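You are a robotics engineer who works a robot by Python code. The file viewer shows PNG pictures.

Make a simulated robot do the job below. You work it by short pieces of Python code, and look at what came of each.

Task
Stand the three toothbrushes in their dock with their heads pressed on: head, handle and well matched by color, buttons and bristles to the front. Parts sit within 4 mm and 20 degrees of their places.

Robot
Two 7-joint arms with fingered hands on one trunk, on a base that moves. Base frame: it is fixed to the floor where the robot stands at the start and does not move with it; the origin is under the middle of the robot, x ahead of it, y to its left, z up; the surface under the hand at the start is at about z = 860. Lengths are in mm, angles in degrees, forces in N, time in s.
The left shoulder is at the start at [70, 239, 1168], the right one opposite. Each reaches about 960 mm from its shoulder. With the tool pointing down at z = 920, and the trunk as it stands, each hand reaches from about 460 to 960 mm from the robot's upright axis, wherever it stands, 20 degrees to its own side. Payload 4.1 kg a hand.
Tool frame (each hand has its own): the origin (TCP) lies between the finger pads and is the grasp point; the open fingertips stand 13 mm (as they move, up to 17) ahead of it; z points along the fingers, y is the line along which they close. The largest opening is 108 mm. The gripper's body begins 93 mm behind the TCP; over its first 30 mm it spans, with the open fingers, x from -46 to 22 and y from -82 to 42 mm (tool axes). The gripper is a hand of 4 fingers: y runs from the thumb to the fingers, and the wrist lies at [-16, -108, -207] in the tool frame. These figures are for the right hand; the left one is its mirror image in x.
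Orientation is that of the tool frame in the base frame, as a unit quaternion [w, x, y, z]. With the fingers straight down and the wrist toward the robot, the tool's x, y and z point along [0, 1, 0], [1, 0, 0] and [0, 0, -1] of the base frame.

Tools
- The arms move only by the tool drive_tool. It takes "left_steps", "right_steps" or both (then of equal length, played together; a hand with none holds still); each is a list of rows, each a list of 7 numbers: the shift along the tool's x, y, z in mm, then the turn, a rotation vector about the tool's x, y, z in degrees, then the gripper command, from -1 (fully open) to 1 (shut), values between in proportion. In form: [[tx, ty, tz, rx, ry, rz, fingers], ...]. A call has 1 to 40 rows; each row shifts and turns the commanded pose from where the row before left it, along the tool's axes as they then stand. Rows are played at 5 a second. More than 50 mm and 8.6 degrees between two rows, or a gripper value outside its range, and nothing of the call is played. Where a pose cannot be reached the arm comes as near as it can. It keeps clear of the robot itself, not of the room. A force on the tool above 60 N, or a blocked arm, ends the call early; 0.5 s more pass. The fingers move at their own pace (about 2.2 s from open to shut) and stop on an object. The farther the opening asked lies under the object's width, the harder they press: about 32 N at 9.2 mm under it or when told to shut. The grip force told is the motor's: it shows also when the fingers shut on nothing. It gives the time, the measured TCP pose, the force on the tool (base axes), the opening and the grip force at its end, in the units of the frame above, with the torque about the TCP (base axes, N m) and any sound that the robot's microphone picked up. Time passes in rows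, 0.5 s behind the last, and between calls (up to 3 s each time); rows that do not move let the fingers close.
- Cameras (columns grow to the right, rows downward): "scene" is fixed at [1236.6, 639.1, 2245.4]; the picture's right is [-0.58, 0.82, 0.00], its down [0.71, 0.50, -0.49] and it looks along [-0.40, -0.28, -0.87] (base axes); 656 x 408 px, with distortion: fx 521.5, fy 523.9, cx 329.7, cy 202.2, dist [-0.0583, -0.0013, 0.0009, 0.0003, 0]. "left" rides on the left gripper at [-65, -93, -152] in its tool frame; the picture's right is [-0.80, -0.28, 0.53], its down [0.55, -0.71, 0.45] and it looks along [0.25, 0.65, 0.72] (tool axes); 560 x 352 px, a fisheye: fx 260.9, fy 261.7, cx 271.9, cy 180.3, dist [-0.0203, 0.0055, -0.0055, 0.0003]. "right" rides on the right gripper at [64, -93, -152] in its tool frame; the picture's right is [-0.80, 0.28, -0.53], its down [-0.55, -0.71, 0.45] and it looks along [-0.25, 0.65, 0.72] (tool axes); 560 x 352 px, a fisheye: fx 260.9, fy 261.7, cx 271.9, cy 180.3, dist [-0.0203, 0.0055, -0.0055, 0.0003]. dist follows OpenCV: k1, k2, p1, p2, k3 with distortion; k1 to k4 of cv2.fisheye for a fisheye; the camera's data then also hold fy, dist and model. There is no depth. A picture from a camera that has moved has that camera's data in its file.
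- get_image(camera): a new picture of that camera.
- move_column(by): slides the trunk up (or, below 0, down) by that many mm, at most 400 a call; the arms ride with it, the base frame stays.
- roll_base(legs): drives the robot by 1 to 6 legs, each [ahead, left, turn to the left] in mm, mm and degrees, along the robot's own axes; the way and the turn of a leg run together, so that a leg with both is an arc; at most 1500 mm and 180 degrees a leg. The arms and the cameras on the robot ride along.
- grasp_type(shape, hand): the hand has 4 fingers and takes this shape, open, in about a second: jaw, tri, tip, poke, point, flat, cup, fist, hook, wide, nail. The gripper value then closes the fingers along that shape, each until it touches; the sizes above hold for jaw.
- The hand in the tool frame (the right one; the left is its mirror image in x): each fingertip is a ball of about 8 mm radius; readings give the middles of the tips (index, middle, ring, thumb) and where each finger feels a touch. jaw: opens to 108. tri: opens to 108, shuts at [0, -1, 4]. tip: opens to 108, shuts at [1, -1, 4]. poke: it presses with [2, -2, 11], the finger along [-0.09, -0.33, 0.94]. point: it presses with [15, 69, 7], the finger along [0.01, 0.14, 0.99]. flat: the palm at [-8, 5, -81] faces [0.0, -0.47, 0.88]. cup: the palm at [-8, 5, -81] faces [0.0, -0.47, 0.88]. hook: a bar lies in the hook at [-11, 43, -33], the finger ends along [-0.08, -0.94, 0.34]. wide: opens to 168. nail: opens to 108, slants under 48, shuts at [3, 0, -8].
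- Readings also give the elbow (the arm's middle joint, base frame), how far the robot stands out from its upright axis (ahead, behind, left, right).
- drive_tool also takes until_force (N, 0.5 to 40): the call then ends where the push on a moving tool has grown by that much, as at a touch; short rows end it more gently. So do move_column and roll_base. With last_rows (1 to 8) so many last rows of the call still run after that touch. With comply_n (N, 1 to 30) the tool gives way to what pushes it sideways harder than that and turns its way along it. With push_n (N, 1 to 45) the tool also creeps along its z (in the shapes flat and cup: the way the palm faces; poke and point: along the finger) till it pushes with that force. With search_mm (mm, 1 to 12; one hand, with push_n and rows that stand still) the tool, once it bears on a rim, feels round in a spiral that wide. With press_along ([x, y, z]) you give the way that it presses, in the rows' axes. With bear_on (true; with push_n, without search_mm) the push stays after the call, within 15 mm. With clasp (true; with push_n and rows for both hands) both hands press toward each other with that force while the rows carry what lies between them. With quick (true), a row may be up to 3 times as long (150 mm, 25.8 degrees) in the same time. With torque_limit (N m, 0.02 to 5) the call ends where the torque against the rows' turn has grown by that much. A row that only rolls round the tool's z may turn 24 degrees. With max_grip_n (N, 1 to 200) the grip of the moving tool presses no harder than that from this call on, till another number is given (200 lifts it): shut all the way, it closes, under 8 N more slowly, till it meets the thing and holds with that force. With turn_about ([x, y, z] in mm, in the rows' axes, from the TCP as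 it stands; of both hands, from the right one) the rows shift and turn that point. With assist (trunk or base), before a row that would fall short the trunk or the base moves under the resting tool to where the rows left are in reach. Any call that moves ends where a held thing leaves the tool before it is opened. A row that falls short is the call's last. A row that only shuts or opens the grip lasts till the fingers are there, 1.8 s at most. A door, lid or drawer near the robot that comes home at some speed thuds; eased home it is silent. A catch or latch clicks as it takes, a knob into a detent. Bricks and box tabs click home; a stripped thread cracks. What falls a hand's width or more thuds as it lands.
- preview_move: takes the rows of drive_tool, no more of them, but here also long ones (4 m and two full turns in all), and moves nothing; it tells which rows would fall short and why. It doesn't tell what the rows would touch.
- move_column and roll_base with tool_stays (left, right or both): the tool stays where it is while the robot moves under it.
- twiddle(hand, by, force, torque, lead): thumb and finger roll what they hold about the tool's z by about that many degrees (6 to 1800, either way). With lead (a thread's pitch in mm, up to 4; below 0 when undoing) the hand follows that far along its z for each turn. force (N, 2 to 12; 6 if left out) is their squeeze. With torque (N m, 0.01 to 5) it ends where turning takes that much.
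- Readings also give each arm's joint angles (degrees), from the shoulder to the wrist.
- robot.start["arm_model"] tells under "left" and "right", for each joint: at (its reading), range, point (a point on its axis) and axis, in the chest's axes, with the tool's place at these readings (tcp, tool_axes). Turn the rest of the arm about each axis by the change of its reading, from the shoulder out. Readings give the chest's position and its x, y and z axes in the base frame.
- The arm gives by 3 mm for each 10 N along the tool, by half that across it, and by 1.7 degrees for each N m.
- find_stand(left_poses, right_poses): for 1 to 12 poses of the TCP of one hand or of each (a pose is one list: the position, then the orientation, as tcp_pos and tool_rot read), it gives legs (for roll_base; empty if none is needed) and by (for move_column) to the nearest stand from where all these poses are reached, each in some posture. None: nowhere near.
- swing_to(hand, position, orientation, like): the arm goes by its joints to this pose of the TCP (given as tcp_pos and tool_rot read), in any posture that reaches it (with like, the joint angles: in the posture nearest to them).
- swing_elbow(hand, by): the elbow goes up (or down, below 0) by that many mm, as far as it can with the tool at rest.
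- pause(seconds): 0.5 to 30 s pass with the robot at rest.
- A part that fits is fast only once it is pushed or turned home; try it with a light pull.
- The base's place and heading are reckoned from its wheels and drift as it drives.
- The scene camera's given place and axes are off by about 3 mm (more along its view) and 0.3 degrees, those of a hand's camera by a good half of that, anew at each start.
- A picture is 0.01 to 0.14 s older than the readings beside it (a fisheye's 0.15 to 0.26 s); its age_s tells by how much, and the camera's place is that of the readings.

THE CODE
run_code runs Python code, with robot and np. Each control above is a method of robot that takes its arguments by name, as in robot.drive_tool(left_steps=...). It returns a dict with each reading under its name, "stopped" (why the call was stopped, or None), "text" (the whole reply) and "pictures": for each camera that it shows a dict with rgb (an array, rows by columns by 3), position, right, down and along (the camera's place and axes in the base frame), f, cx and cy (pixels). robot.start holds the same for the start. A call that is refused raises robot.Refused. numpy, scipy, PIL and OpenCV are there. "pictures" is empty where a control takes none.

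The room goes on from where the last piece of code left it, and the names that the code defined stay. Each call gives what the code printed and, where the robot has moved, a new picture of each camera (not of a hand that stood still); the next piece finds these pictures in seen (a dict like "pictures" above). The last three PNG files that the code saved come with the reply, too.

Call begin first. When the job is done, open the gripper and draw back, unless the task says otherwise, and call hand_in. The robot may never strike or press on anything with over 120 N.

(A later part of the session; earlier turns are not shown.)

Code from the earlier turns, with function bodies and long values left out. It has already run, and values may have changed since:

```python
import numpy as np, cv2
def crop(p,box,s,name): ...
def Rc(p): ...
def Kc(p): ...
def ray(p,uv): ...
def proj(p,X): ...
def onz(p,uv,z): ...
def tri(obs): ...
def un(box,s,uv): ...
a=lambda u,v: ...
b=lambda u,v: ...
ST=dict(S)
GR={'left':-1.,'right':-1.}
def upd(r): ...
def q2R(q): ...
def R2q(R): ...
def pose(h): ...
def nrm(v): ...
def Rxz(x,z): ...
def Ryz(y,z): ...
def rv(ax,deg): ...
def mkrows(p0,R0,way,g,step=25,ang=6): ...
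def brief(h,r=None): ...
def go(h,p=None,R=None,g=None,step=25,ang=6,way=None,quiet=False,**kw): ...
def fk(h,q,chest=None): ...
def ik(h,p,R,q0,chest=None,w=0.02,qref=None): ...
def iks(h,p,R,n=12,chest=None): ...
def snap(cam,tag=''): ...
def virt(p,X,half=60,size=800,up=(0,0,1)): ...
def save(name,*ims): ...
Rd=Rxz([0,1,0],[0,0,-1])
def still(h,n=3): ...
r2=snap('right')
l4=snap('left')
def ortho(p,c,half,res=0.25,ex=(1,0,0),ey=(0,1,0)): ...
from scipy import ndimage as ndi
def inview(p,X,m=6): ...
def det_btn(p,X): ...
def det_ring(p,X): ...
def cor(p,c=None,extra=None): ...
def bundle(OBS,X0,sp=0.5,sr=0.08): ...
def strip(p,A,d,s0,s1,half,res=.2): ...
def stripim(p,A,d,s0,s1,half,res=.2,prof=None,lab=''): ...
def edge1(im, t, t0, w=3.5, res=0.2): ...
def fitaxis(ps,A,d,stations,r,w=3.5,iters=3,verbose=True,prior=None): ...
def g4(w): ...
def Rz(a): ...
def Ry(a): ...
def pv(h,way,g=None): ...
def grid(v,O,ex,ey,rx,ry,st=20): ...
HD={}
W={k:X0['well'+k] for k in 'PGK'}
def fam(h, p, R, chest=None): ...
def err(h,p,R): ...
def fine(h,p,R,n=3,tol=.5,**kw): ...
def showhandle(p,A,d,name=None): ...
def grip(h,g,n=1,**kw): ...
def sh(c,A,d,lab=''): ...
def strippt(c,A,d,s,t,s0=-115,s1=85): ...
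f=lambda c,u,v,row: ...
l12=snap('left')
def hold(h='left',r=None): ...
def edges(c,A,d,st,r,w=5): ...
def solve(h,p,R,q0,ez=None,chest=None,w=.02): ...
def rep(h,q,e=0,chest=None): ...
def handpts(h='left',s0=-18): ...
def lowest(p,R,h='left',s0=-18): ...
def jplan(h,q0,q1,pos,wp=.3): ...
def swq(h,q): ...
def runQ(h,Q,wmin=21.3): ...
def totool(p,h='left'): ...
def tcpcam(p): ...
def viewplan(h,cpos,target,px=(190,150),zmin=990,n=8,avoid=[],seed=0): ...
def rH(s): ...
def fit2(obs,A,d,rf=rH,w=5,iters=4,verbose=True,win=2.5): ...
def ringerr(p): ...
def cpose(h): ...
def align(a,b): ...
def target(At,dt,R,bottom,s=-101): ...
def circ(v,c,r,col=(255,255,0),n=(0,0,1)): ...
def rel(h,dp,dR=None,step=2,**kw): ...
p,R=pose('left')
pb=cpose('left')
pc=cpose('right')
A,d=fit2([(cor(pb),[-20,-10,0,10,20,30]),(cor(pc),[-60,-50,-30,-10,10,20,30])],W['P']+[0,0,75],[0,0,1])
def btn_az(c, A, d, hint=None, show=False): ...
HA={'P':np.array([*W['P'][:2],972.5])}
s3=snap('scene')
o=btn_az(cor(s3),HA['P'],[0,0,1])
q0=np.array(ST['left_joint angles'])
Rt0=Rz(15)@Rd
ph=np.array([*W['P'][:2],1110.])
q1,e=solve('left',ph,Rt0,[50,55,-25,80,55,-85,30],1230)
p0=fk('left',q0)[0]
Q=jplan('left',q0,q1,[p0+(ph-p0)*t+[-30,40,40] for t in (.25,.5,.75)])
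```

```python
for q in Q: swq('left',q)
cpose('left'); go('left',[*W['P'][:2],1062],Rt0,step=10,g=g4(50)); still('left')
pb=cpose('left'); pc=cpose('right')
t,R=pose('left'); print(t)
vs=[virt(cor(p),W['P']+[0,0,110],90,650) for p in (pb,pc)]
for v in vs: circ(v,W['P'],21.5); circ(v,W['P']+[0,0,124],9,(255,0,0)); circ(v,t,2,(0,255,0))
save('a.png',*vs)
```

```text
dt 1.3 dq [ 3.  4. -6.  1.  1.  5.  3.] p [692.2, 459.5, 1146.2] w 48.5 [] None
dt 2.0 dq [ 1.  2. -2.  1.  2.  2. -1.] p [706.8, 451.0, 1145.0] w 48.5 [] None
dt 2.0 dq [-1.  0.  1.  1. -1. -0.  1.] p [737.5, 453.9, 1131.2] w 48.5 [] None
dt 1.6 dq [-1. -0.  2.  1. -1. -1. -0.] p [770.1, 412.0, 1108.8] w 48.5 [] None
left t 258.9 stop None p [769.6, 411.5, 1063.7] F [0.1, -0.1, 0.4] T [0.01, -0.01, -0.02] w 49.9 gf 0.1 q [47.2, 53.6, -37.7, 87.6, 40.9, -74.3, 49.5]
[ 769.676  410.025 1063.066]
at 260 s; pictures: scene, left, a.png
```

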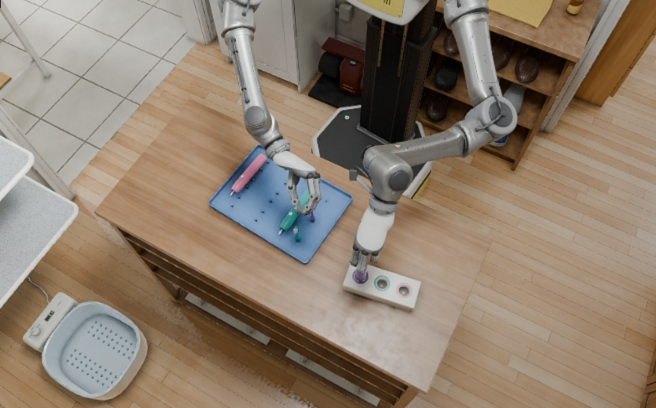

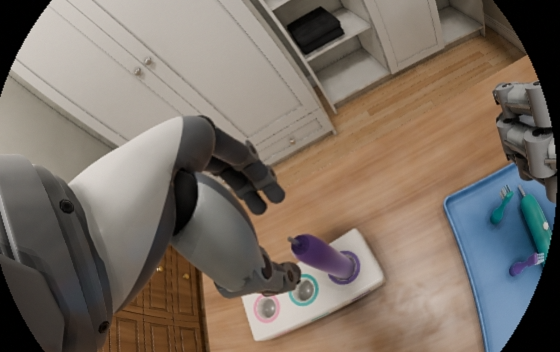

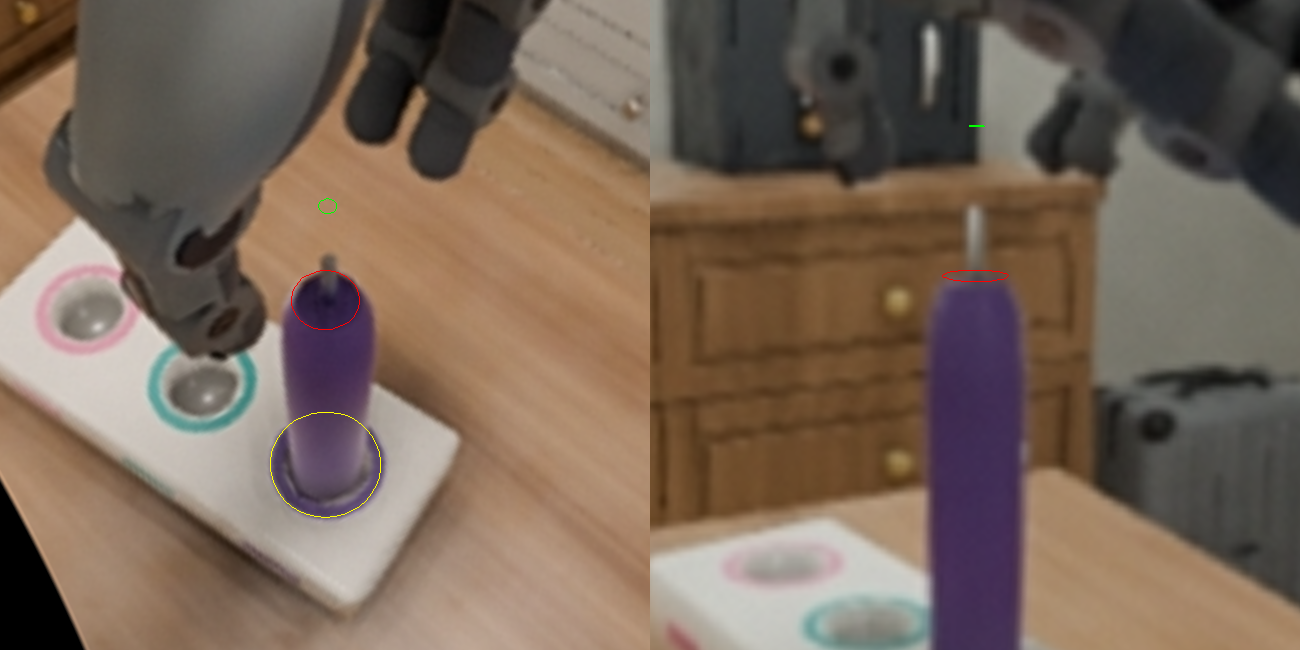

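```python
def twist(h,deg,lift=2,step=5,**kw):
    # about the tool's z (pointing down): deg>0 is counter-clockwise seen from above
    n=int(np.ceil(abs(deg)/step)); rows=[[0,0,0,0,0,-deg/n,GR[h]]]*n
    if lift: rows=[[0,0,-lift,0,0,0,GR[h]]]+rows
    r=upd(robot.drive_tool(**{h+'_steps':rows},**kw)); brief(h,r); return r
pg=np.array([*W['P'][:2],1005])-1.0*Rt0[:,1]
go('left',pg,Rt0,step=5,until_force=3); still('left',2)
grip('left',1.0,3,max_grip_n=8); brief('left')
pb=cpose('left'); print(pose('left')[0])
save('a.png',*[virt(cor(p),W['P']+[0,0,110],70,650) for p in (pb,cpose('right'))])
```

```text
left t 262.5 stop None p [770.3, 412.3, 1004.6] F [-0.2, -0.2, -0.2] T [-0.04, 0.04, 0.02] w 49.9 gf 0.0 q [43.5, 50.9, -39.0, 84.4, 37.1, -68.9, 49.9]
left t 265.0 stop None p [770.3, 412.2, 1004.9] F [0.0, -0.1, 1.1] T [-0.03, -0.01, 0.04] w 20.1 gf 6.3 q [43.5, 50.9, -38.9, 84.4, 37.0, -68.9, 49.9]
   > left_mean force: [0.14, -0.11, 0.09]
   > left_touch: [[-7.7, 9.4, 4.8], [4.7, 8.3, 4.1], -, [-0.8, -14.9, 3.0]]
   > right_mean force: [-0.16, -0.02, -0.27]
[[-9.0, 14.9, 4.1], [10.5, 13.9, 3.3], [27.2, -6.8, -64.3], [1.1, -21.6, 2.8]]
left t 265.0 stop None p [770.3, 412.2, 1004.9] F [0.0, -0.1, 1.1] T [-0.03, -0.01, 0.04] w 20.1 gf 6.3 q [43.5, 50.9, -38.9, 84.4, 37.0, -68.9, 49.9]
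   > left_mean force: [0.14, -0.11, 0.09]
   > left_touch: [[-7.7, 9.4, 4.8], [4.7, 8.3, 4.1], -, [-0.8, -14.9, 3.0]]
   > right_mean force: [-0.16, -0.02, -0.27]
[ 768.778  411.811 1006.387]
at 265 s; pictures: scene, left, a.png
```

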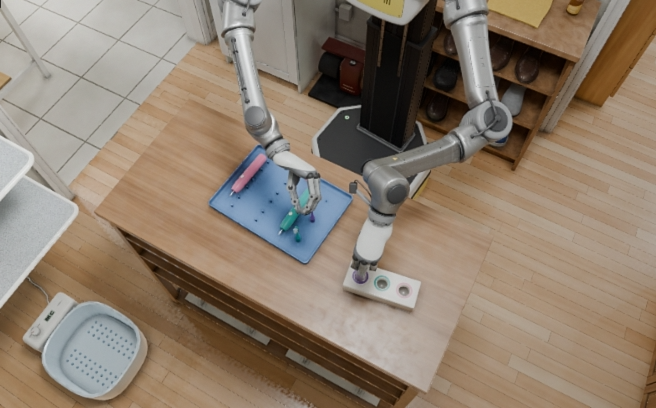

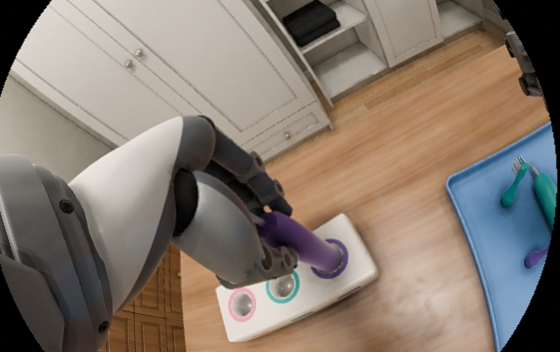

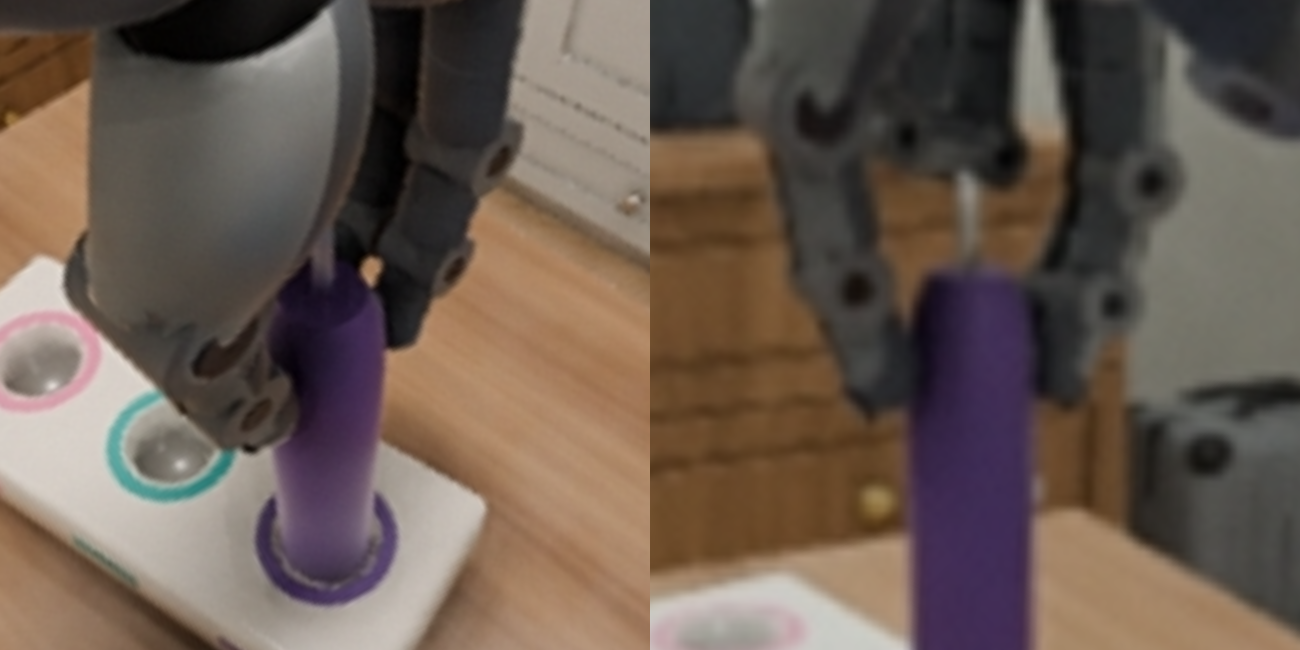

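```python
r=twist('left',-87,turn_about=[-1.0,-1.5,0],torque_limit=0.3); hold()
pb=cpose('left'); pc=cpose('right'); print(pose('left')[0])
o=btn_az(cor(pc),HA['P']+[0,0,2],[0,0,1],hint=283); print(o[:-1])
save('a.png',*[virt(cor(p),W['P']+[0,0,90],80,650) for p in (pb,pc)])
```

```text
left t 269.5 stop None p [774.2, 410.2, 1007.2] F [-0.2, -0.3, 0.7] T [-0.04, 0.0, -0.02] w 17.9 gf 8.6 q [67.0, 41.3, -36.3, 28.1, 95.7, -83.4, -79.6]
   > left_touch: [[-7.6, 9.8, 4.7], [4.4, 9.0, 5.1], -, [-1.0, -15.0, 2.2]]
t 269.5 w 17.9 gf 8.6 tips [[-9.8, 14.8, 5.1], [8.7, 13.3, 4.0], [27.1, -4.5, -70.8], [0.7, -21.1, 3.2]] ['left_touch: [[-7.6, 9.8, 4.7], [4.4, 9.0, 5.1], -, [-1.0, -15.0, 2.2]]'] [] None
[ 774.885  411.52  1005.731]
(np.float64(287.7), np.float64(-3.5), 'cam az', 251, 'span', 46)
at 269 s; pictures: scene, left, a.png
```

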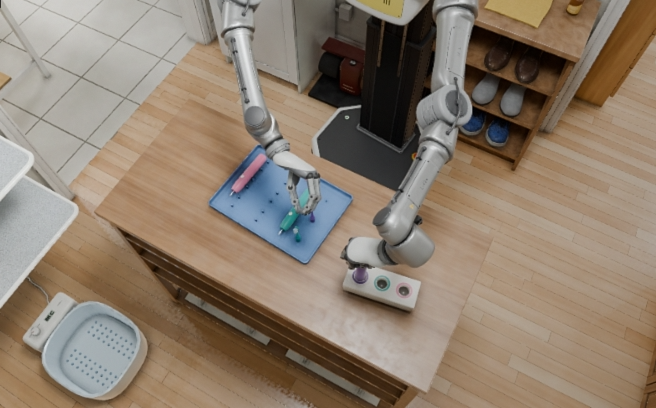

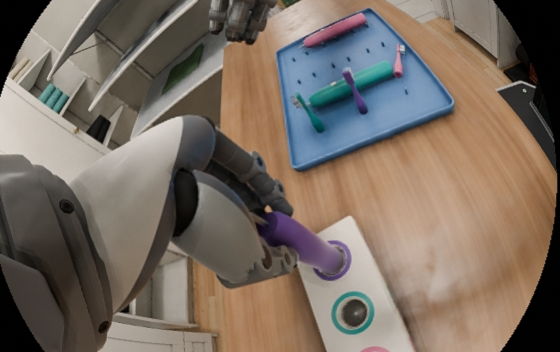

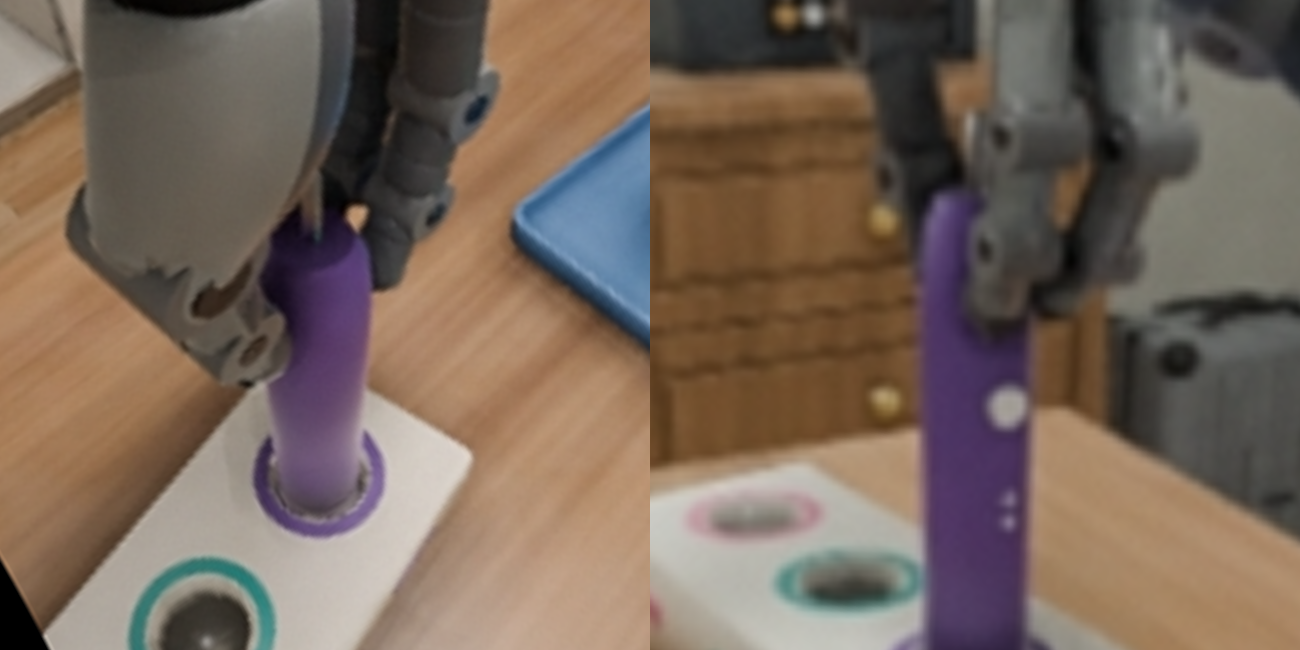

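```python
rel('left',[0,0,-4],step=1,until_force=1.5)
grip('left',g4(48),3)
cpose('left')
Rt1=Rz(30)@Rd; pg=np.array([*W['P'][:2],1005])+1.0*Rt1[:,1]
go('left',way=[(np.array([*W['P'][:2],1007]),Rz(-30)@Rd),(pg,Rt1)],ang=6); still('left',2)
cpose('left'); print(err('left',pg,Rt1)); go('left',pg,Rt1,quiet=True); still('left',2)
pb=cpose('left'); pc=cpose('right'); print(err('left',pg,Rt1))
o=btn_az(cor(pc),HA['P'],[0,0,1],hint=283); print(o[:-1])
grip('left',1.0,3,max_grip_n=8)
r=twist('left',-(o[0]-196),turn_about=[-.5,-1.0,0],torque_limit=0.3); hold()
rel('left',[0,0,-5],step=1,until_force=1.5)
grip('left',g4(48),3)
pb=cpose('left'); pc=cpose('right')
o=btn_az(cor(pc),HA['P'],[0,0,1],hint=200); print(o[:-1]); o=btn_az(cor(pb),HA['P'],[0,0,1],hint=190); print(o[:-1])
save('a.png',*[virt(cor(p),W['P']+[0,0,90],80,650) for p in (pb,pc)])
```

```text
left t 270.6 stop stopped in row 3 (left hand): the force on the tool changed by as much as was asked; the commanded pose now lies on the row's line, as far along as the tool got p [774.6, 410.4, 1007.0] F [0.4, -0.4, 1.5] T [0.02, 0.02, -0.01] w 18.7 gf 7.8 q [67.3, 41.0, -36.4, 27.2, 95.5, -83.4, -79.9]
   > left_touch: [[-8.9, 9.8, 4.8], [5.4, 9.2, 5.4], -, [-0.7, -14.6, 4.4]]
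left t 272.7 stop None p [774.0, 411.4, 1005.9] F [-1.1, 1.2, -0.2] T [0.03, 0.0, 0.0] w 46.8 gf 0.1 q [67.3, 41.0, -36.4, 27.2, 95.5, -83.4, -80.0]
   > left_mean force: [0.17, -0.05, 0.21]
   > right_mean force: [-0.12, 0.01, -0.07]
[[-10.0, 31.5, 4.5], [9.6, 31.4, 3.8], [27.1, -8.1, -60.3], [2.9, -32.0, 3.3]]
left t 276.6 stop None p [765.5, 408.3, 1005.5] F [-0.1, -0.3, -0.4] T [0.01, 0.03, 0.01] w 46.8 gf 0.0 q [44.0, 48.3, -39.5, 84.9, 29.8, -77.7, 65.2]
(array([ 5.9,  4.5, -0.8]), array([0.05, 0.38, 0.58]))
(array([ 0.9, -0.3, -1.1]), array([ 0.06,  0.22, -0.26]))
(np.float64(296.6), np.float64(-2.3), 'cam az', 252, 'span', 52)
left t 280.2 stop None p [772.0, 412.5, 1006.2] F [0.1, -0.4, 0.6] T [0.02, 0.0, -0.01] w 17.0 gf 6.1 q [44.8, 47.8, -39.6, 82.8, 29.9, -77.3, 64.9]
   > left_mean force: [0.03, -0.15, 0.31]
   > left_touch: [[-8.3, 10.1, 4.6], [5.8, 9.3, 5.2], -, [0.3, -14.0, 4.2]]
   > right_mean force: [0.21, 0.14, 0.04]
[[-10.3, 16.2, 4.7], [9.3, 14.9, 4.3], [27.0, -6.9, -65.5], [0.9, -21.5, 2.8]]
left t 285.2 stop None p [774.5, 412.4, 1007.3] F [-0.1, 0.5, -0.7] T [-0.05, -0.01, -0.03] w 17.5 gf 7.6 q [65.1, 42.9, -36.2, 32.8, 96.0, -82.2, -76.2]
   > left_touch: [[-7.4, 10.8, 4.7], [7.0, 9.6, 5.2], -, [1.7, -14.3, 4.2]]
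t 285.2 w 17.5 gf 7.6 tips [[-10.3, 16.2, 4.7], [9.9, 14.5, 4.0], [26.9, -3.9, -71.5], [1.1, -19.5, 3.5]] ['left_touch: [[-7.4, 10.8, 4.7], [7.0, 9.6, 5.2], -, [1.7, -14.3, 4.2]]'] [] None
left t 286.4 stop stopped in row 3 (left hand): the force on the tool changed by as much as was asked; the commanded pose now lies on the row's line, as far along as the tool got p [776.4, 413.5, 1006.0] F [0.5, -0.6, 0.8] T [-0.06, 0.03, -0.04] w 17.8 gf 8.4 q [66.2, 41.8, -36.2, 29.6, 95.7, -82.4, -77.8]
   > left_touch: [[-8.2, 11.6, 5.5], [6.5, 10.1, 4.5], -, [1.5, -13.5, 4.2]]
left t 288.5 stop None p [776.9, 413.3, 1005.7] F [-0.6, 0.0, 0.5] T [0.04, -0.01, 0.0] w 47.4 gf 0.0 q [66.3, 41.8, -36.2, 29.6, 95.7, -82.3, -77.8]
   > left_mean force: [-0.11, 0.01, 0.71]
   > right_mean force: [0.12, 0.08, -0.1]
[[-8.8, 32.3, 6.0], [10.1, 30.9, 4.6], [26.6, -7.5, -59.3], [2.8, -32.2, 2.3]]
(np.float64(188.4), np.float64(-1.2), 'cam az', 252, 'span', 36)
(np.float64(188.3), np.float64(-3.7), 'cam az', 142, 'span', 60)
at 288 s; pictures: scene, left, a.png
```

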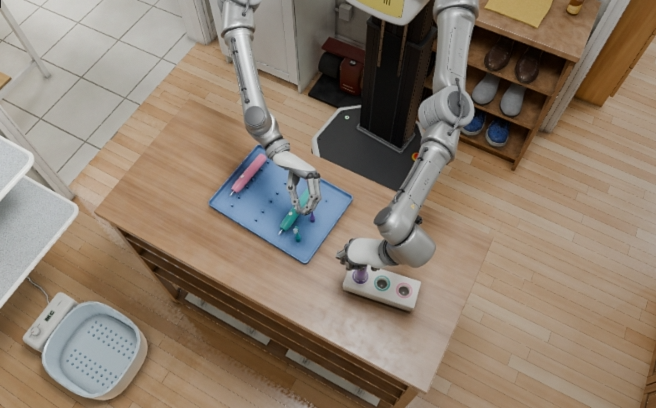

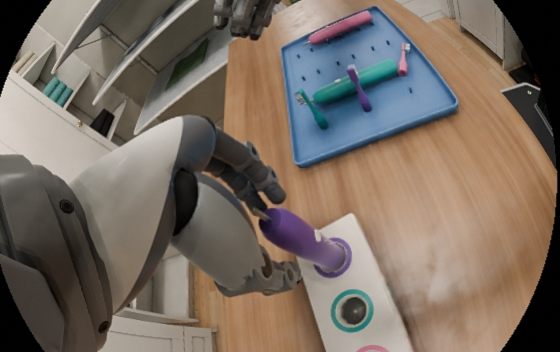

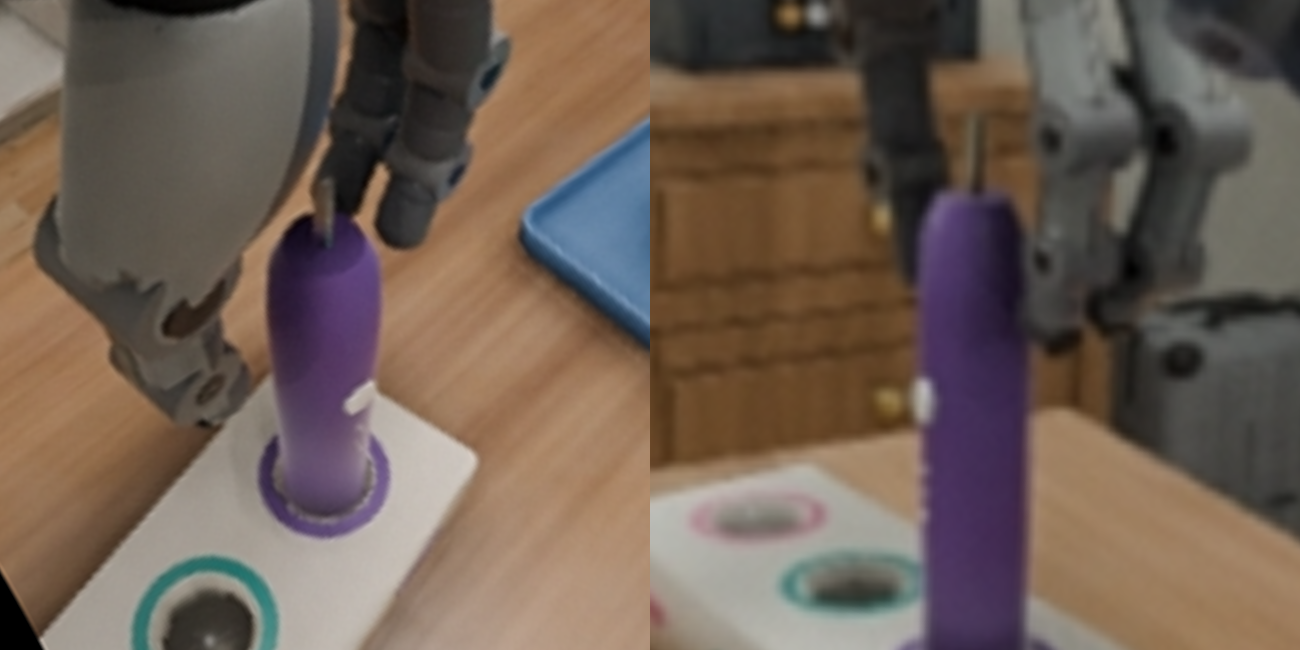

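```python
cpose('left')
Rt2=Rz(-15)@Rd; pg=np.array([*W['P'][:2],1006])+1.0*Rt2[:,1]
go('left',pg+[2,1,0],Rt2,ang=6); still('left',2); cpose('left'); go('left',pg,Rt2,quiet=True); still('left',2)
pb=cpose('left'); pc=cpose('right'); print(err('left',pg,Rt2))
A,d=fit2([(cor(pb),[-60,-50,-30,-10,0,10]),(cor(pc),[-60,-50,-30,-10,10])],HA['P'],[0,0,1])
print(btn_az(cor(pb),A,d,hint=190)[:-1],btn_az(cor(pc),A,d,hint=195)[:-1])
save('a.png',virt(cor(pb),W['P']+[0,0,90],60,650),virt(cor(pb),W['P']+[0,0,130],20,650))
```

```text
left t 290.8 stop None p [770.4, 409.1, 1007.2] F [-0.1, 0.0, -0.4] T [-0.02, -0.02, -0.03] w 47.4 gf 0.0 q [45.8, 55.8, -40.3, 80.9, 61.7, -56.4, 13.0]
(array([ 1.4, -1.2, -0.2]), array([-0.27,  0.29, -0.35]))
A [769.7 412.4 972.5] d [-0.001  0.007  1.   ] res [-0.   0.2 -0.  -0.8  0.   0.1 -0.1  0.1  0.2 -1.4  0.1] dw [ 2.7  2.4 -2.7  1.6 -0.7 -1.2 -3.  -3.2 -2.9 -0.2 -0.5]
(np.float64(184.0), np.float64(-2.3), 'cam az', 201, 'span', 41) (np.float64(189.3), np.float64(-2.1), 'cam az', 252, 'span', 38)
at 293 s; pictures: scene, left, a.png
```

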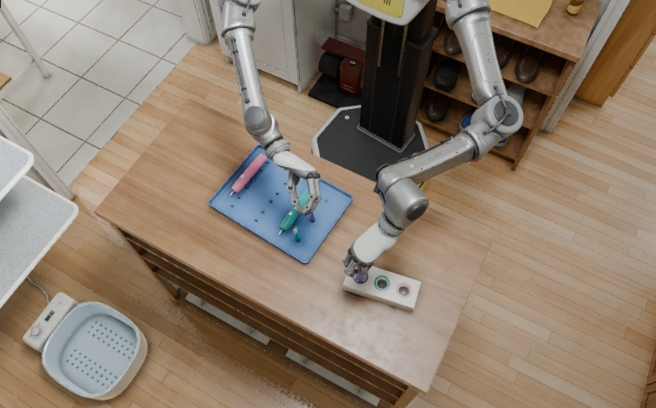

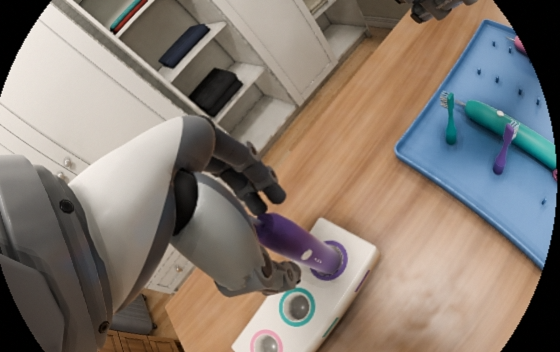

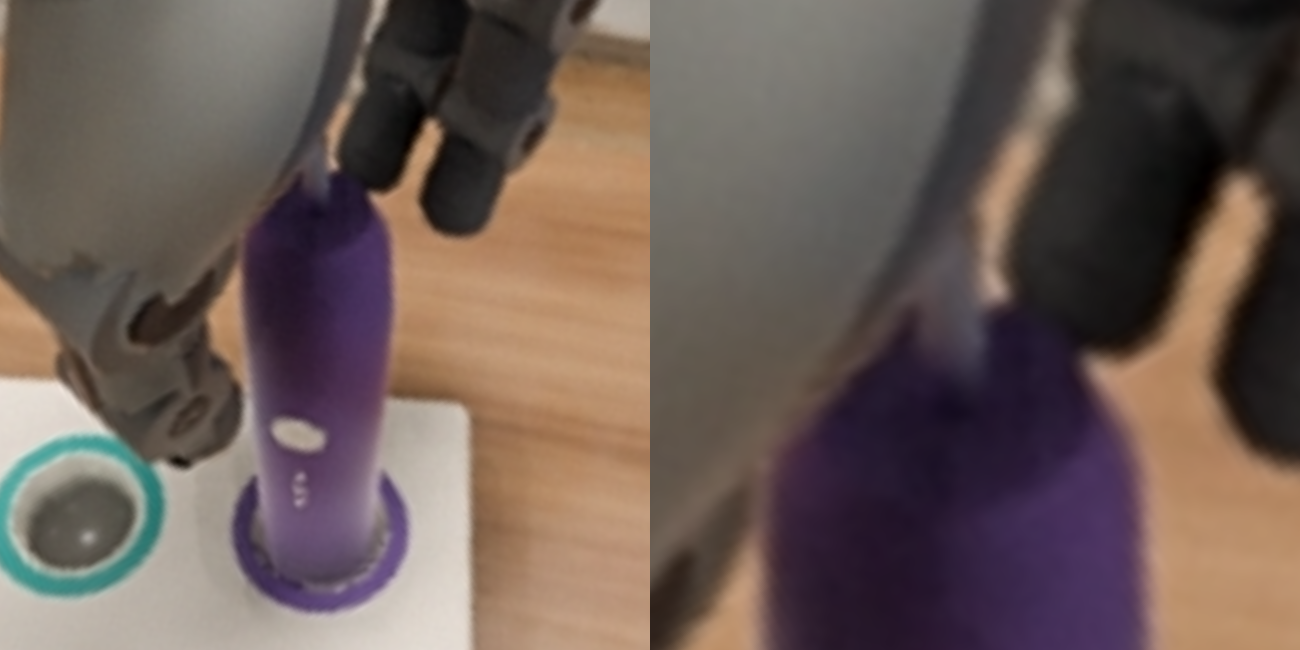

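```python
grip('left',1.0,3,max_grip_n=8)
r=twist('left',10.5,turn_about=[-.5,-1.0,0],torque_limit=0.3,lift=1.5)
rel('left',[0,0,-5],step=1,until_force=1.5)
grip('left',g4(48),3)
rel('left',[0,0,25],step=8,quiet=True); still('left',2)
pb=cpose('left'); pc=cpose('right')
A,d=fit2([(cor(pb),[-60,-50,-30,-10,0,10,20]),(cor(pc),[-60,-50,-30,10,20])],HA['P'],[0,0,1])
print(btn_az(cor(pb),A,d,hint=190)[:-1],btn_az(cor(pc),A,d,hint=195)[:-1])
save('a.png',virt(cor(pb),W['P']+[0,0,90],60,650),virt(cor(pb),W['P']+[0,0,130],20,650))
```

```text
left t 294.7 stop None p [769.7, 410.7, 1006.1] F [0.1, 0.2, 0.3] T [0.01, 0.04, -0.02] w 17.3 gf 6.0 q [45.6, 55.8, -40.3, 81.1, 60.9, -56.2, 13.5]
   > left_mean force: [0.06, -0.19, 0.26]
   > left_touch: [[-6.8, 10.1, 5.0], [5.2, 10.9, 4.9], -, [1.3, -14.5, 3.6]]
   > right_mean force: [-0.12, 0.0, 0.09]
[[-10.1, 15.0, 4.3], [10.0, 16.0, 4.0], [26.7, -7.5, -64.9], [1.2, -21.1, 2.6]]
left t 296.0 stop None p [772.0, 410.2, 1008.3] F [0.3, 0.0, -1.0] T [0.0, 0.0, -0.01] w 18.3 gf 5.2 q [44.5, 54.8, -40.0, 83.3, 51.5, -59.0, 27.9]
   > left_touch: [[-7.2, 10.0, 4.6], [5.9, 11.7, 5.6], -, [0.8, -15.4, 3.5]]
left t 297.4 stop stopped in row 4 (left hand): the force on the tool changed by as much as was asked; the commanded pose now lies on the row's line, as far along as the tool got p [771.8, 409.4, 1005.9] F [0.0, -0.2, 1.1] T [0.01, 0.01, 0.03] w 18.8 gf 6.2 q [44.4, 54.7, -40.1, 83.2, 51.4, -58.8, 27.7]
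   > left_touch: [[-6.1, 10.5, 5.0], [5.8, 11.5, 4.1], -, [0.0, -14.7, 4.3]]
left t 299.3 stop None p [771.6, 409.5, 1005.7] F [1.0, 1.2, 0.3] T [-0.01, 0.02, -0.02] w 46.4 gf 0.1 q [44.4, 54.7, -40.1, 83.3, 51.4, -58.8, 27.8]
   > left_mean force: [0.07, -0.06, 0.38]
   > right_mean force: [-0.1, -0.04, 0.02]
[[-9.8, 32.3, 5.6], [9.0, 32.0, 3.4], [27.1, -7.9, -60.1], [3.1, -31.9, 3.3]]
A [770.6 411.9 972.5] d [-0.001  0.004  1.   ] res [-0.1  0.1 -0.2  0.2  0.4 -0.4 -0.  -0.1  0.1  0.   0.1 -0.1] dw [ 2.4  1.8 -2.2 -2.  -0.6 -0.  -0.8 -3.  -3.1 -3.3  0.1  0.3]
(np.float64(192.3), np.float64(-1.6), 'cam az', 210, 'span', 39) (np.float64(193.0), np.float64(-2.5), 'cam az', 251, 'span', 44)
at 301 s; pictures: scene, left, a.png
```

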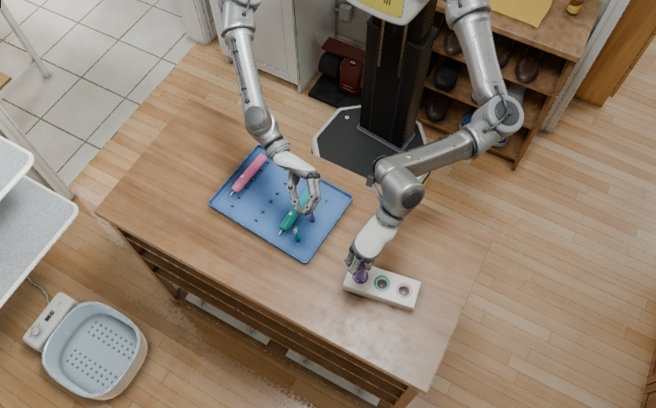

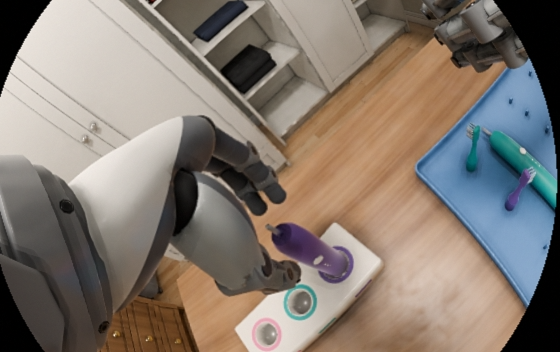

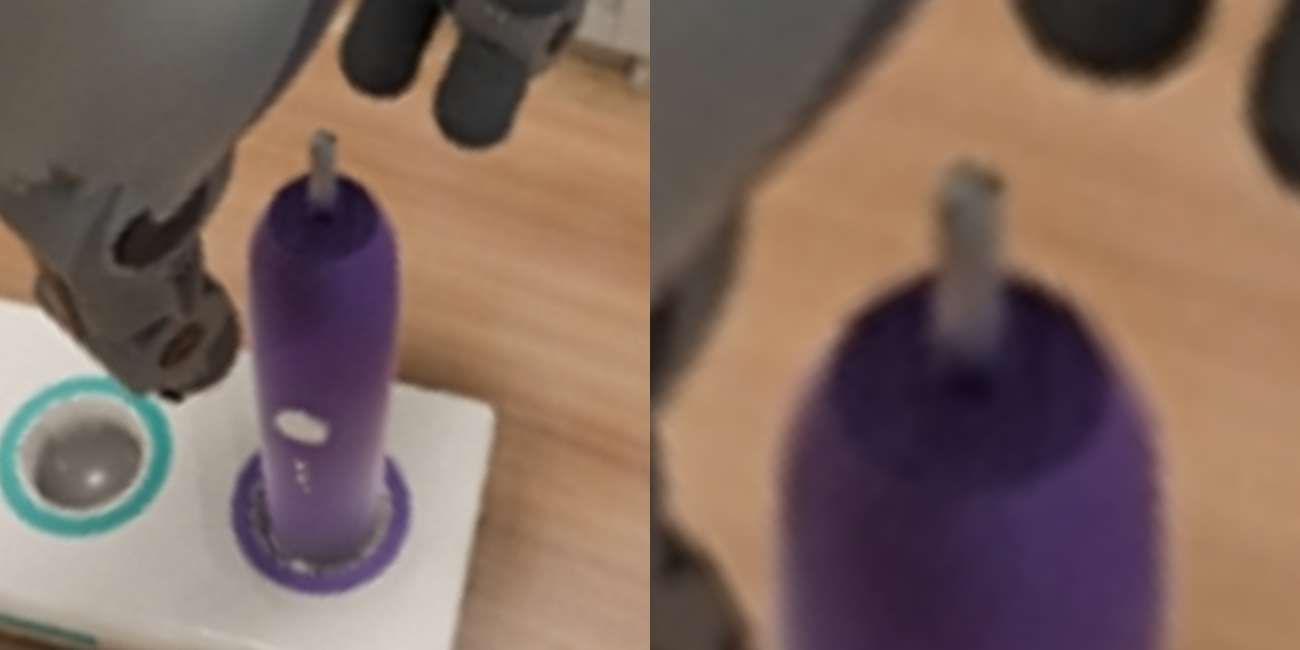

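```python
def topview(p,c,half=22,res=.1):
    im,U,V=ortho(cor(p),c,half,res,ex=(0,-1,0),ey=(-1,0,0)); im=np.clip(im,0,255).astype(np.uint8).copy()
    m=im.shape[0]//2; cv2.circle(im,(m,m),2,(255,0,0),-1); return im
save('a.png',np.vstack([np.hstack([topview(p,[*HD[k][0][:2],944]) for p in (r2,l4,l12)]) for k in 'PG']))
Rh=Rz(45)@Rd
for z in (880,980):
    q,e=solve('left',np.array([695,193,z]),Rh,[45,45,-38,90,20,-85,85]); rep('left',q,e)
qv=viewplan('right',[600,-190,1030],[695,193,900],avoid=[(np.array([674,81,1032]),60),(np.array([630,105,1090]),90),(np.array([674,81,1130]),60),(np.array([690,150,1000]),90)],zmin=950,n=4)
```

```text
[ 41.  25. -52.  85.  10. -95.  97.] e 0.0 m 20.0 elb [ 350.  349. 1069.] wr [ 607.  128. 1087.]
   [  46.   28.  -48.   95.   16. -107.   94.] e 0.0 m 8.0 elb [ 375.  361. 1103.] wr [ 607.  128. 1187.]
1 [  83.   44. -109.   70. -143.  -36. -157.] tcp [715. -48. 999.] cam [ 600. -195. 1033.] wr [ 645. -246. 1104.] elb [ 446. -387. 1333.] z [ 0.49  0.49 -0.72]
1 [  83.   44. -109.   70. -143.  -36. -157.] tcp [715. -48. 999.] cam [ 600. -195. 1033.] wr [ 645. -246. 1104.] elb [ 446. -387. 1333.] z [ 0.49  0.49 -0.72]
1 [  82.   45. -106.   71. -147.  -34. -155.] tcp [715. -48. 999.] cam [ 600. -195. 1033.] wr [ 645. -246. 1104.] elb [ 443. -393. 1327.] z [ 0.49  0.49 -0.72]
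at 301 s; pictures: a.png
```

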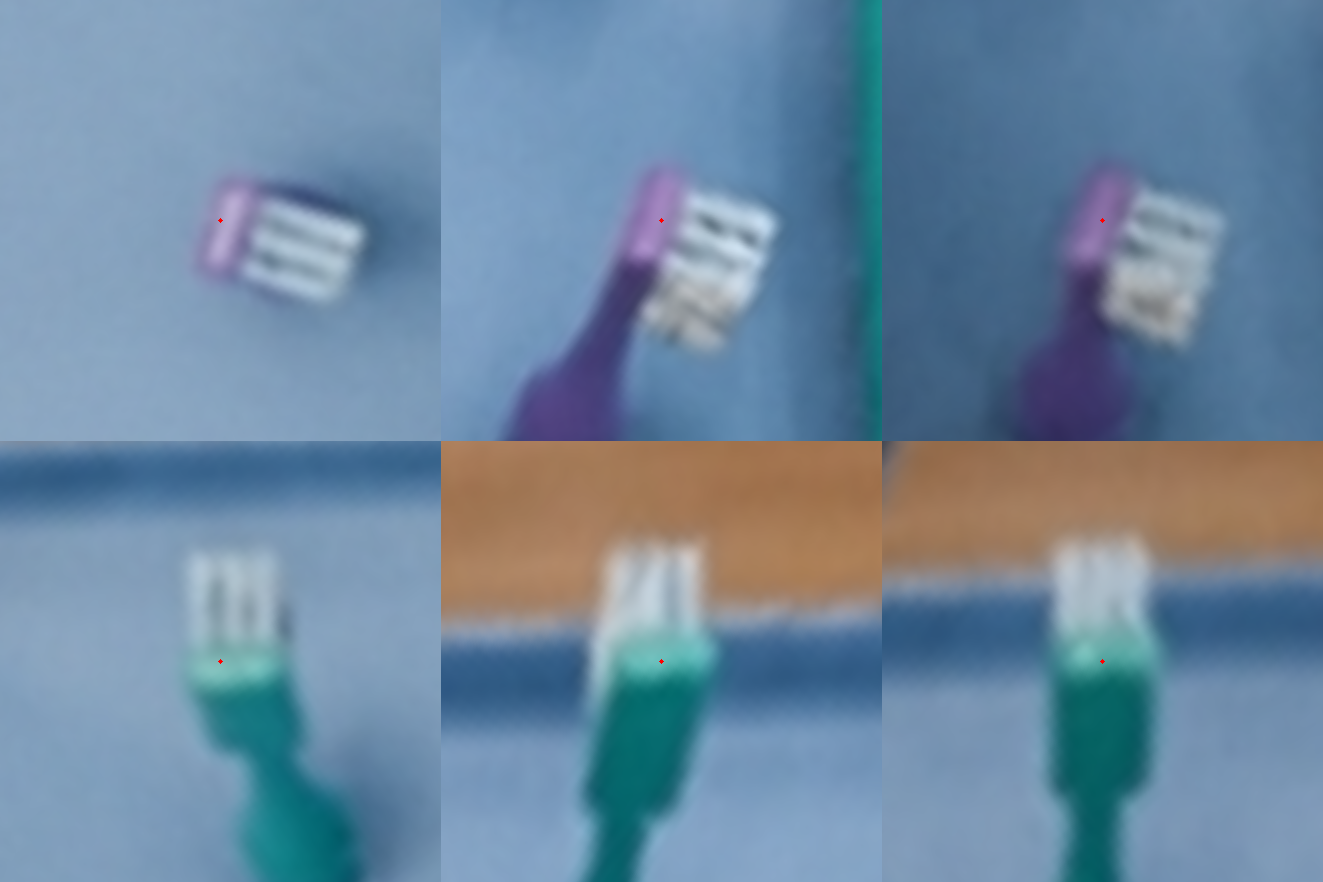

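```python
def swing_chk(h,qv,zmin=970):
    qc=np.array(ST[h+'_joint angles']); zs=[]
    for t in np.linspace(0,1,9):
        p,R,P=fk(h,qc+(qv-qc)*t); zs.append(p.round())
    print(np.array(zs).tolist())
    if min(z[2] for z in zs)<zmin: print('too low'); return None
    return swq(h,qv)
qvT=viewplan('right',[620,-190,1050],[695,193,900],avoid=[(np.array([674,81,1032]),60),(np.array([630,105,1090]),90),(np.array([674,81,1130]),60),(np.array([690,150,1000]),90)],zmin=950,n=2)
qvD=np.array(ST['right_joint angles'])
rel('left',[0,0,50],step=15,quiet=True)
swing_chk('right',qvT); still('right')
Rh=Rz(35)@Rd; hp=np.array([*HD['P'][0][:2],0])
cpose('left')
go('left',way=[([740,340,1080],Rz(5)@Rd),(hp+[0,0,1010],Rz(25)@Rd),(hp+[0,0,970],Rh)],g=g4(44),step=20); still('left')
pb=cpose('left'); pc=cpose('right'); t,R=pose('left'); print(t)
def rD(s): return float(np.interp(s,[0,22,31,55,58],[7,7,4.6,2.8,2.8]))
Ah,dh=fit2([(cor(pb),[8,14,20,38,44]),(cor(pc),[8,14,20,38,44])],HD['P'][0],[0,0,1],rf=rD,w=3)
HPROF=[(0,0),(0,7),(22,7),(31,4.6),(55,2.8),(58,5.5),(83,5.5),(83,0)]
def shh(c,A,d,s0=-45): return stripim(c,A,d,s0,100,22,res=.14,prof=HPROF)
save('a.png',np.vstack([shh(cor(p),Ah,dh) for p in [pb,pc]]))
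```

```text
1 [  87.   40. -113.   65. -145.  -39. -148.] tcp [ 729.  -41. 1004.] cam [ 620. -190. 1050.] wr [ 671. -237. 1120.] elb [ 458. -358. 1347.] z [ 0.42  0.48 -0.77]
1 [  86.   41. -111.   66. -148.  -38. -146.] tcp [ 729.  -41. 1004.] cam [ 620. -190. 1050.] wr [ 671. -236. 1120.] elb [ 456. -363. 1343.] z [ 0.42  0.48 -0.77]
[[765.0, 220.0, 1079.0], [768.0, 187.0, 1069.0], [768.0, 154.0, 1059.0], [767.0, 121.0, 1049.0], [764.0, 88.0, 1039.0], [758.0, 55.0, 1030.0], [750.0, 22.0, 1021.0], [740.0, -11.0, 1013.0], [729.0, -43.0, 1005.0]]
dt 1.4 dq [ 1. -0. -2.  0.  3. -1. -2.] p [729.5, -43.8, 1004.3] w 7.6 [] None
left t 308.6 stop None p [695.0, 192.6, 968.5] F [0.4, 0.3, 0.1] T [0.01, 0.02, 0.0] w 42.9 gf 0.1 q [44.8, 32.7, -51.0, 98.2, 17.9, -99.6, 89.2]
[693.248 191.898 967.055]
A [696.3 196.9 861.3] d [-0.03  -0.144  0.989] res [ 0.  -0.   0.1 -0.5  0.2 -0.1  0.1  0.  -0.   0. ] dw [-0.6 -1.4 -2.4 -2.2  0.5 -1.8 -1.9 -2.5 -2.3 -2.8]
at 309 s; pictures: scene, right, left, a.png
```

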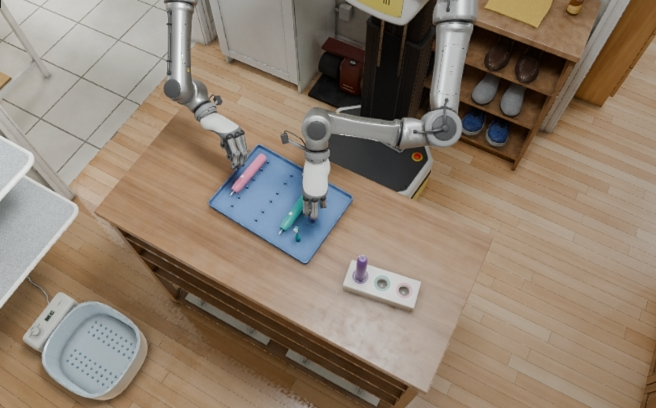

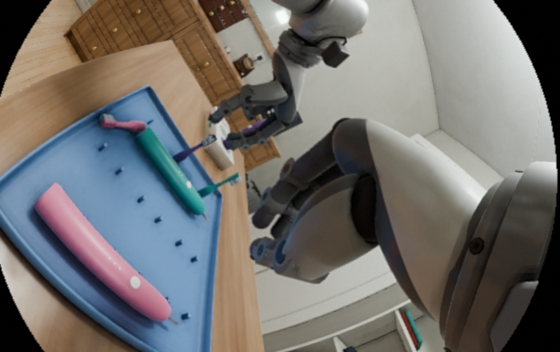

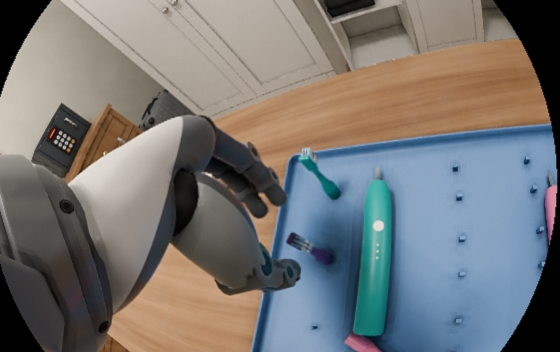

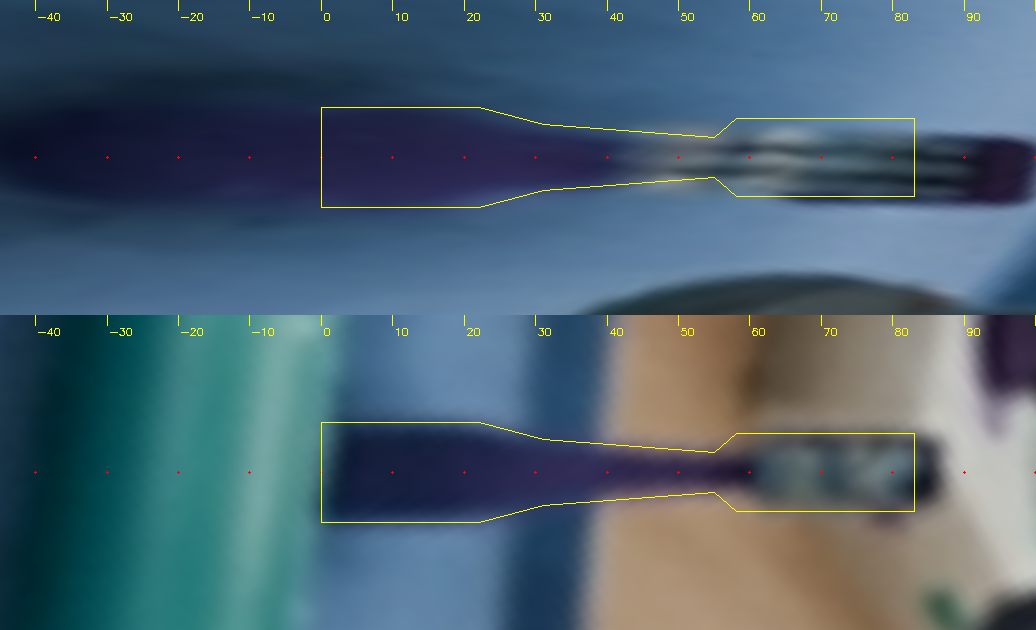

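```python
def headov(p,A,d=(0,0,1),half=55,size=650,c=None):
    d=nrm(d); v=virt(p,np.array(A)+35*d if c is None else c,half,size)
    for s_,r_ in [(0,7),(22,7),(83,2)]: circ(v,np.array(A)+s_*d,r_,n=d)
    return v
Ah=np.array([*HD['P'][0][:2],862.])
pgh=Ah+[0,0,18.5]+0.5*Rh[:,1]
ims=[headov(cor(pb),Ah)]
go('left',pgh+[0,0,28],Rh,step=6,until_force=2); still('left',2)
pb=cpose('left'); print(err('left',pgh+[0,0,28],Rh)); ims.append(headov(cor(pb),Ah))
save('a.png',*ims)
```

```text
left t 312.1 stop None p [696.9, 193.6, 910.4] F [0.2, 0.2, -0.5] T [-0.01, -0.02, 0.01] w 42.9 gf 0.1 q [41.9, 30.9, -54.1, 91.9, 14.5, -92.3, 90.6]
(array([-2.1,  0.1, -1. ]), array([ 0.02, -0.08,  0.24]))
at 313 s; pictures: scene, left, a.png
```

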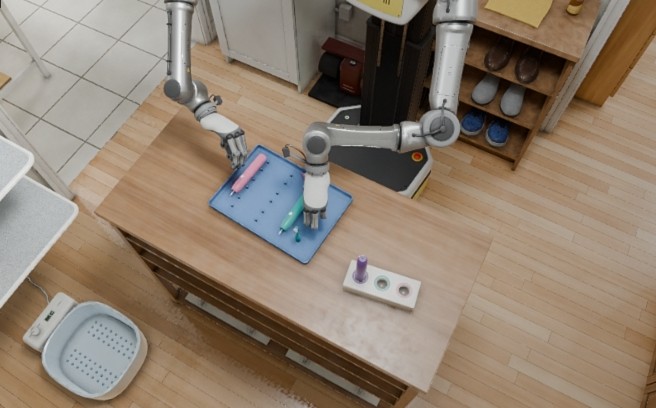

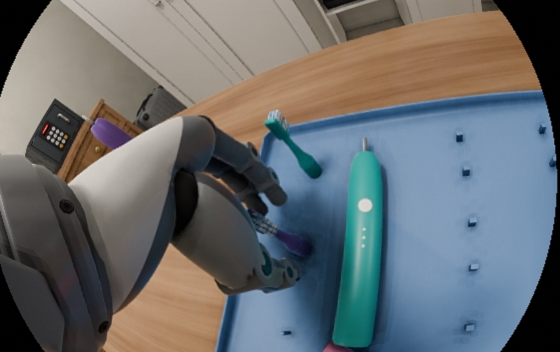

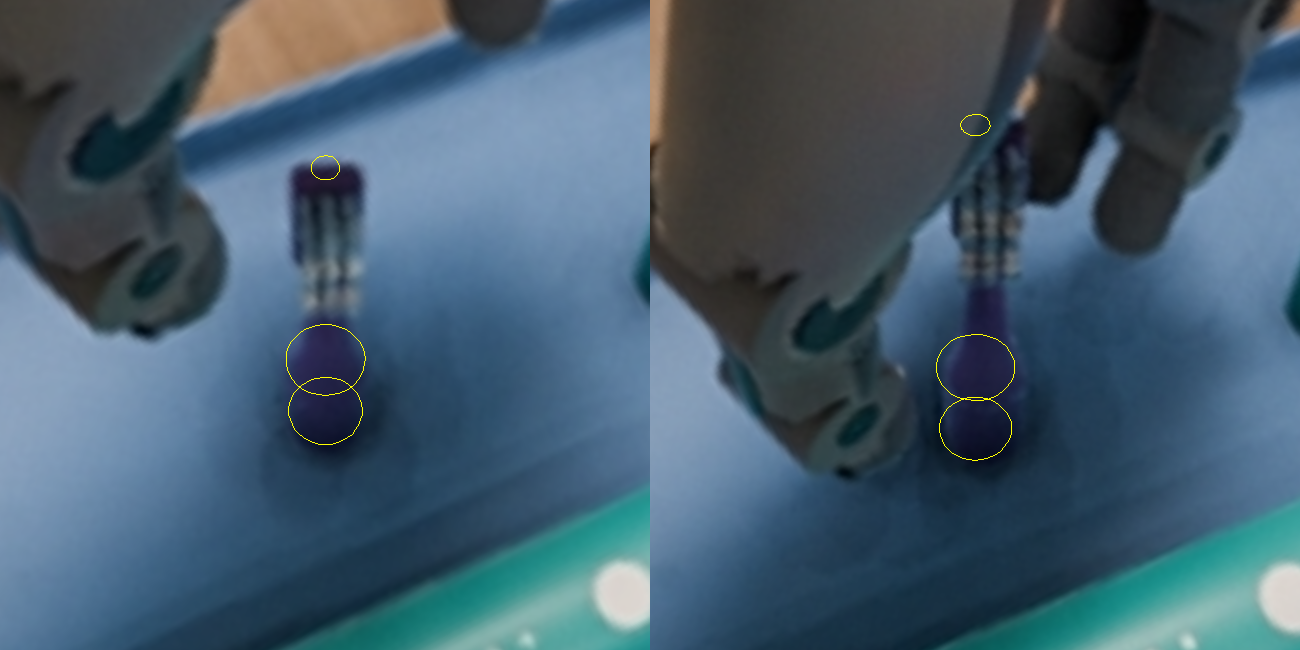

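```python
rel('left',[-1.0,-1.6,-29],step=4,until_force=2,g=g4(34)); still('left',2)
pb=cpose('left'); pc=cpose('right'); print(pose('left')[0])
ct=totool(pb)
v=virt(ct,[0,0,0],30,650,up=(0,0,-1))
for z,r_ in [(18.5,7),(4,7),(-3.5,7)]: circ(v,[0,-.5,z],r_)
save('a.png',v,virt(cor(pc),Ah+[0,0,40],60,650))
```

```text
left t 314.6 stop None p [695.2, 191.7, 879.6] F [-0.1, 0.7, 0.0] T [0.06, 0.0, -0.02] w 34.5 gf 0.0 q [40.4, 29.7, -55.2, 88.7, 12.6, -89.0, 91.4]
[694.015 191.883 879.379]
at 315 s; pictures: scene, left, a.png
```

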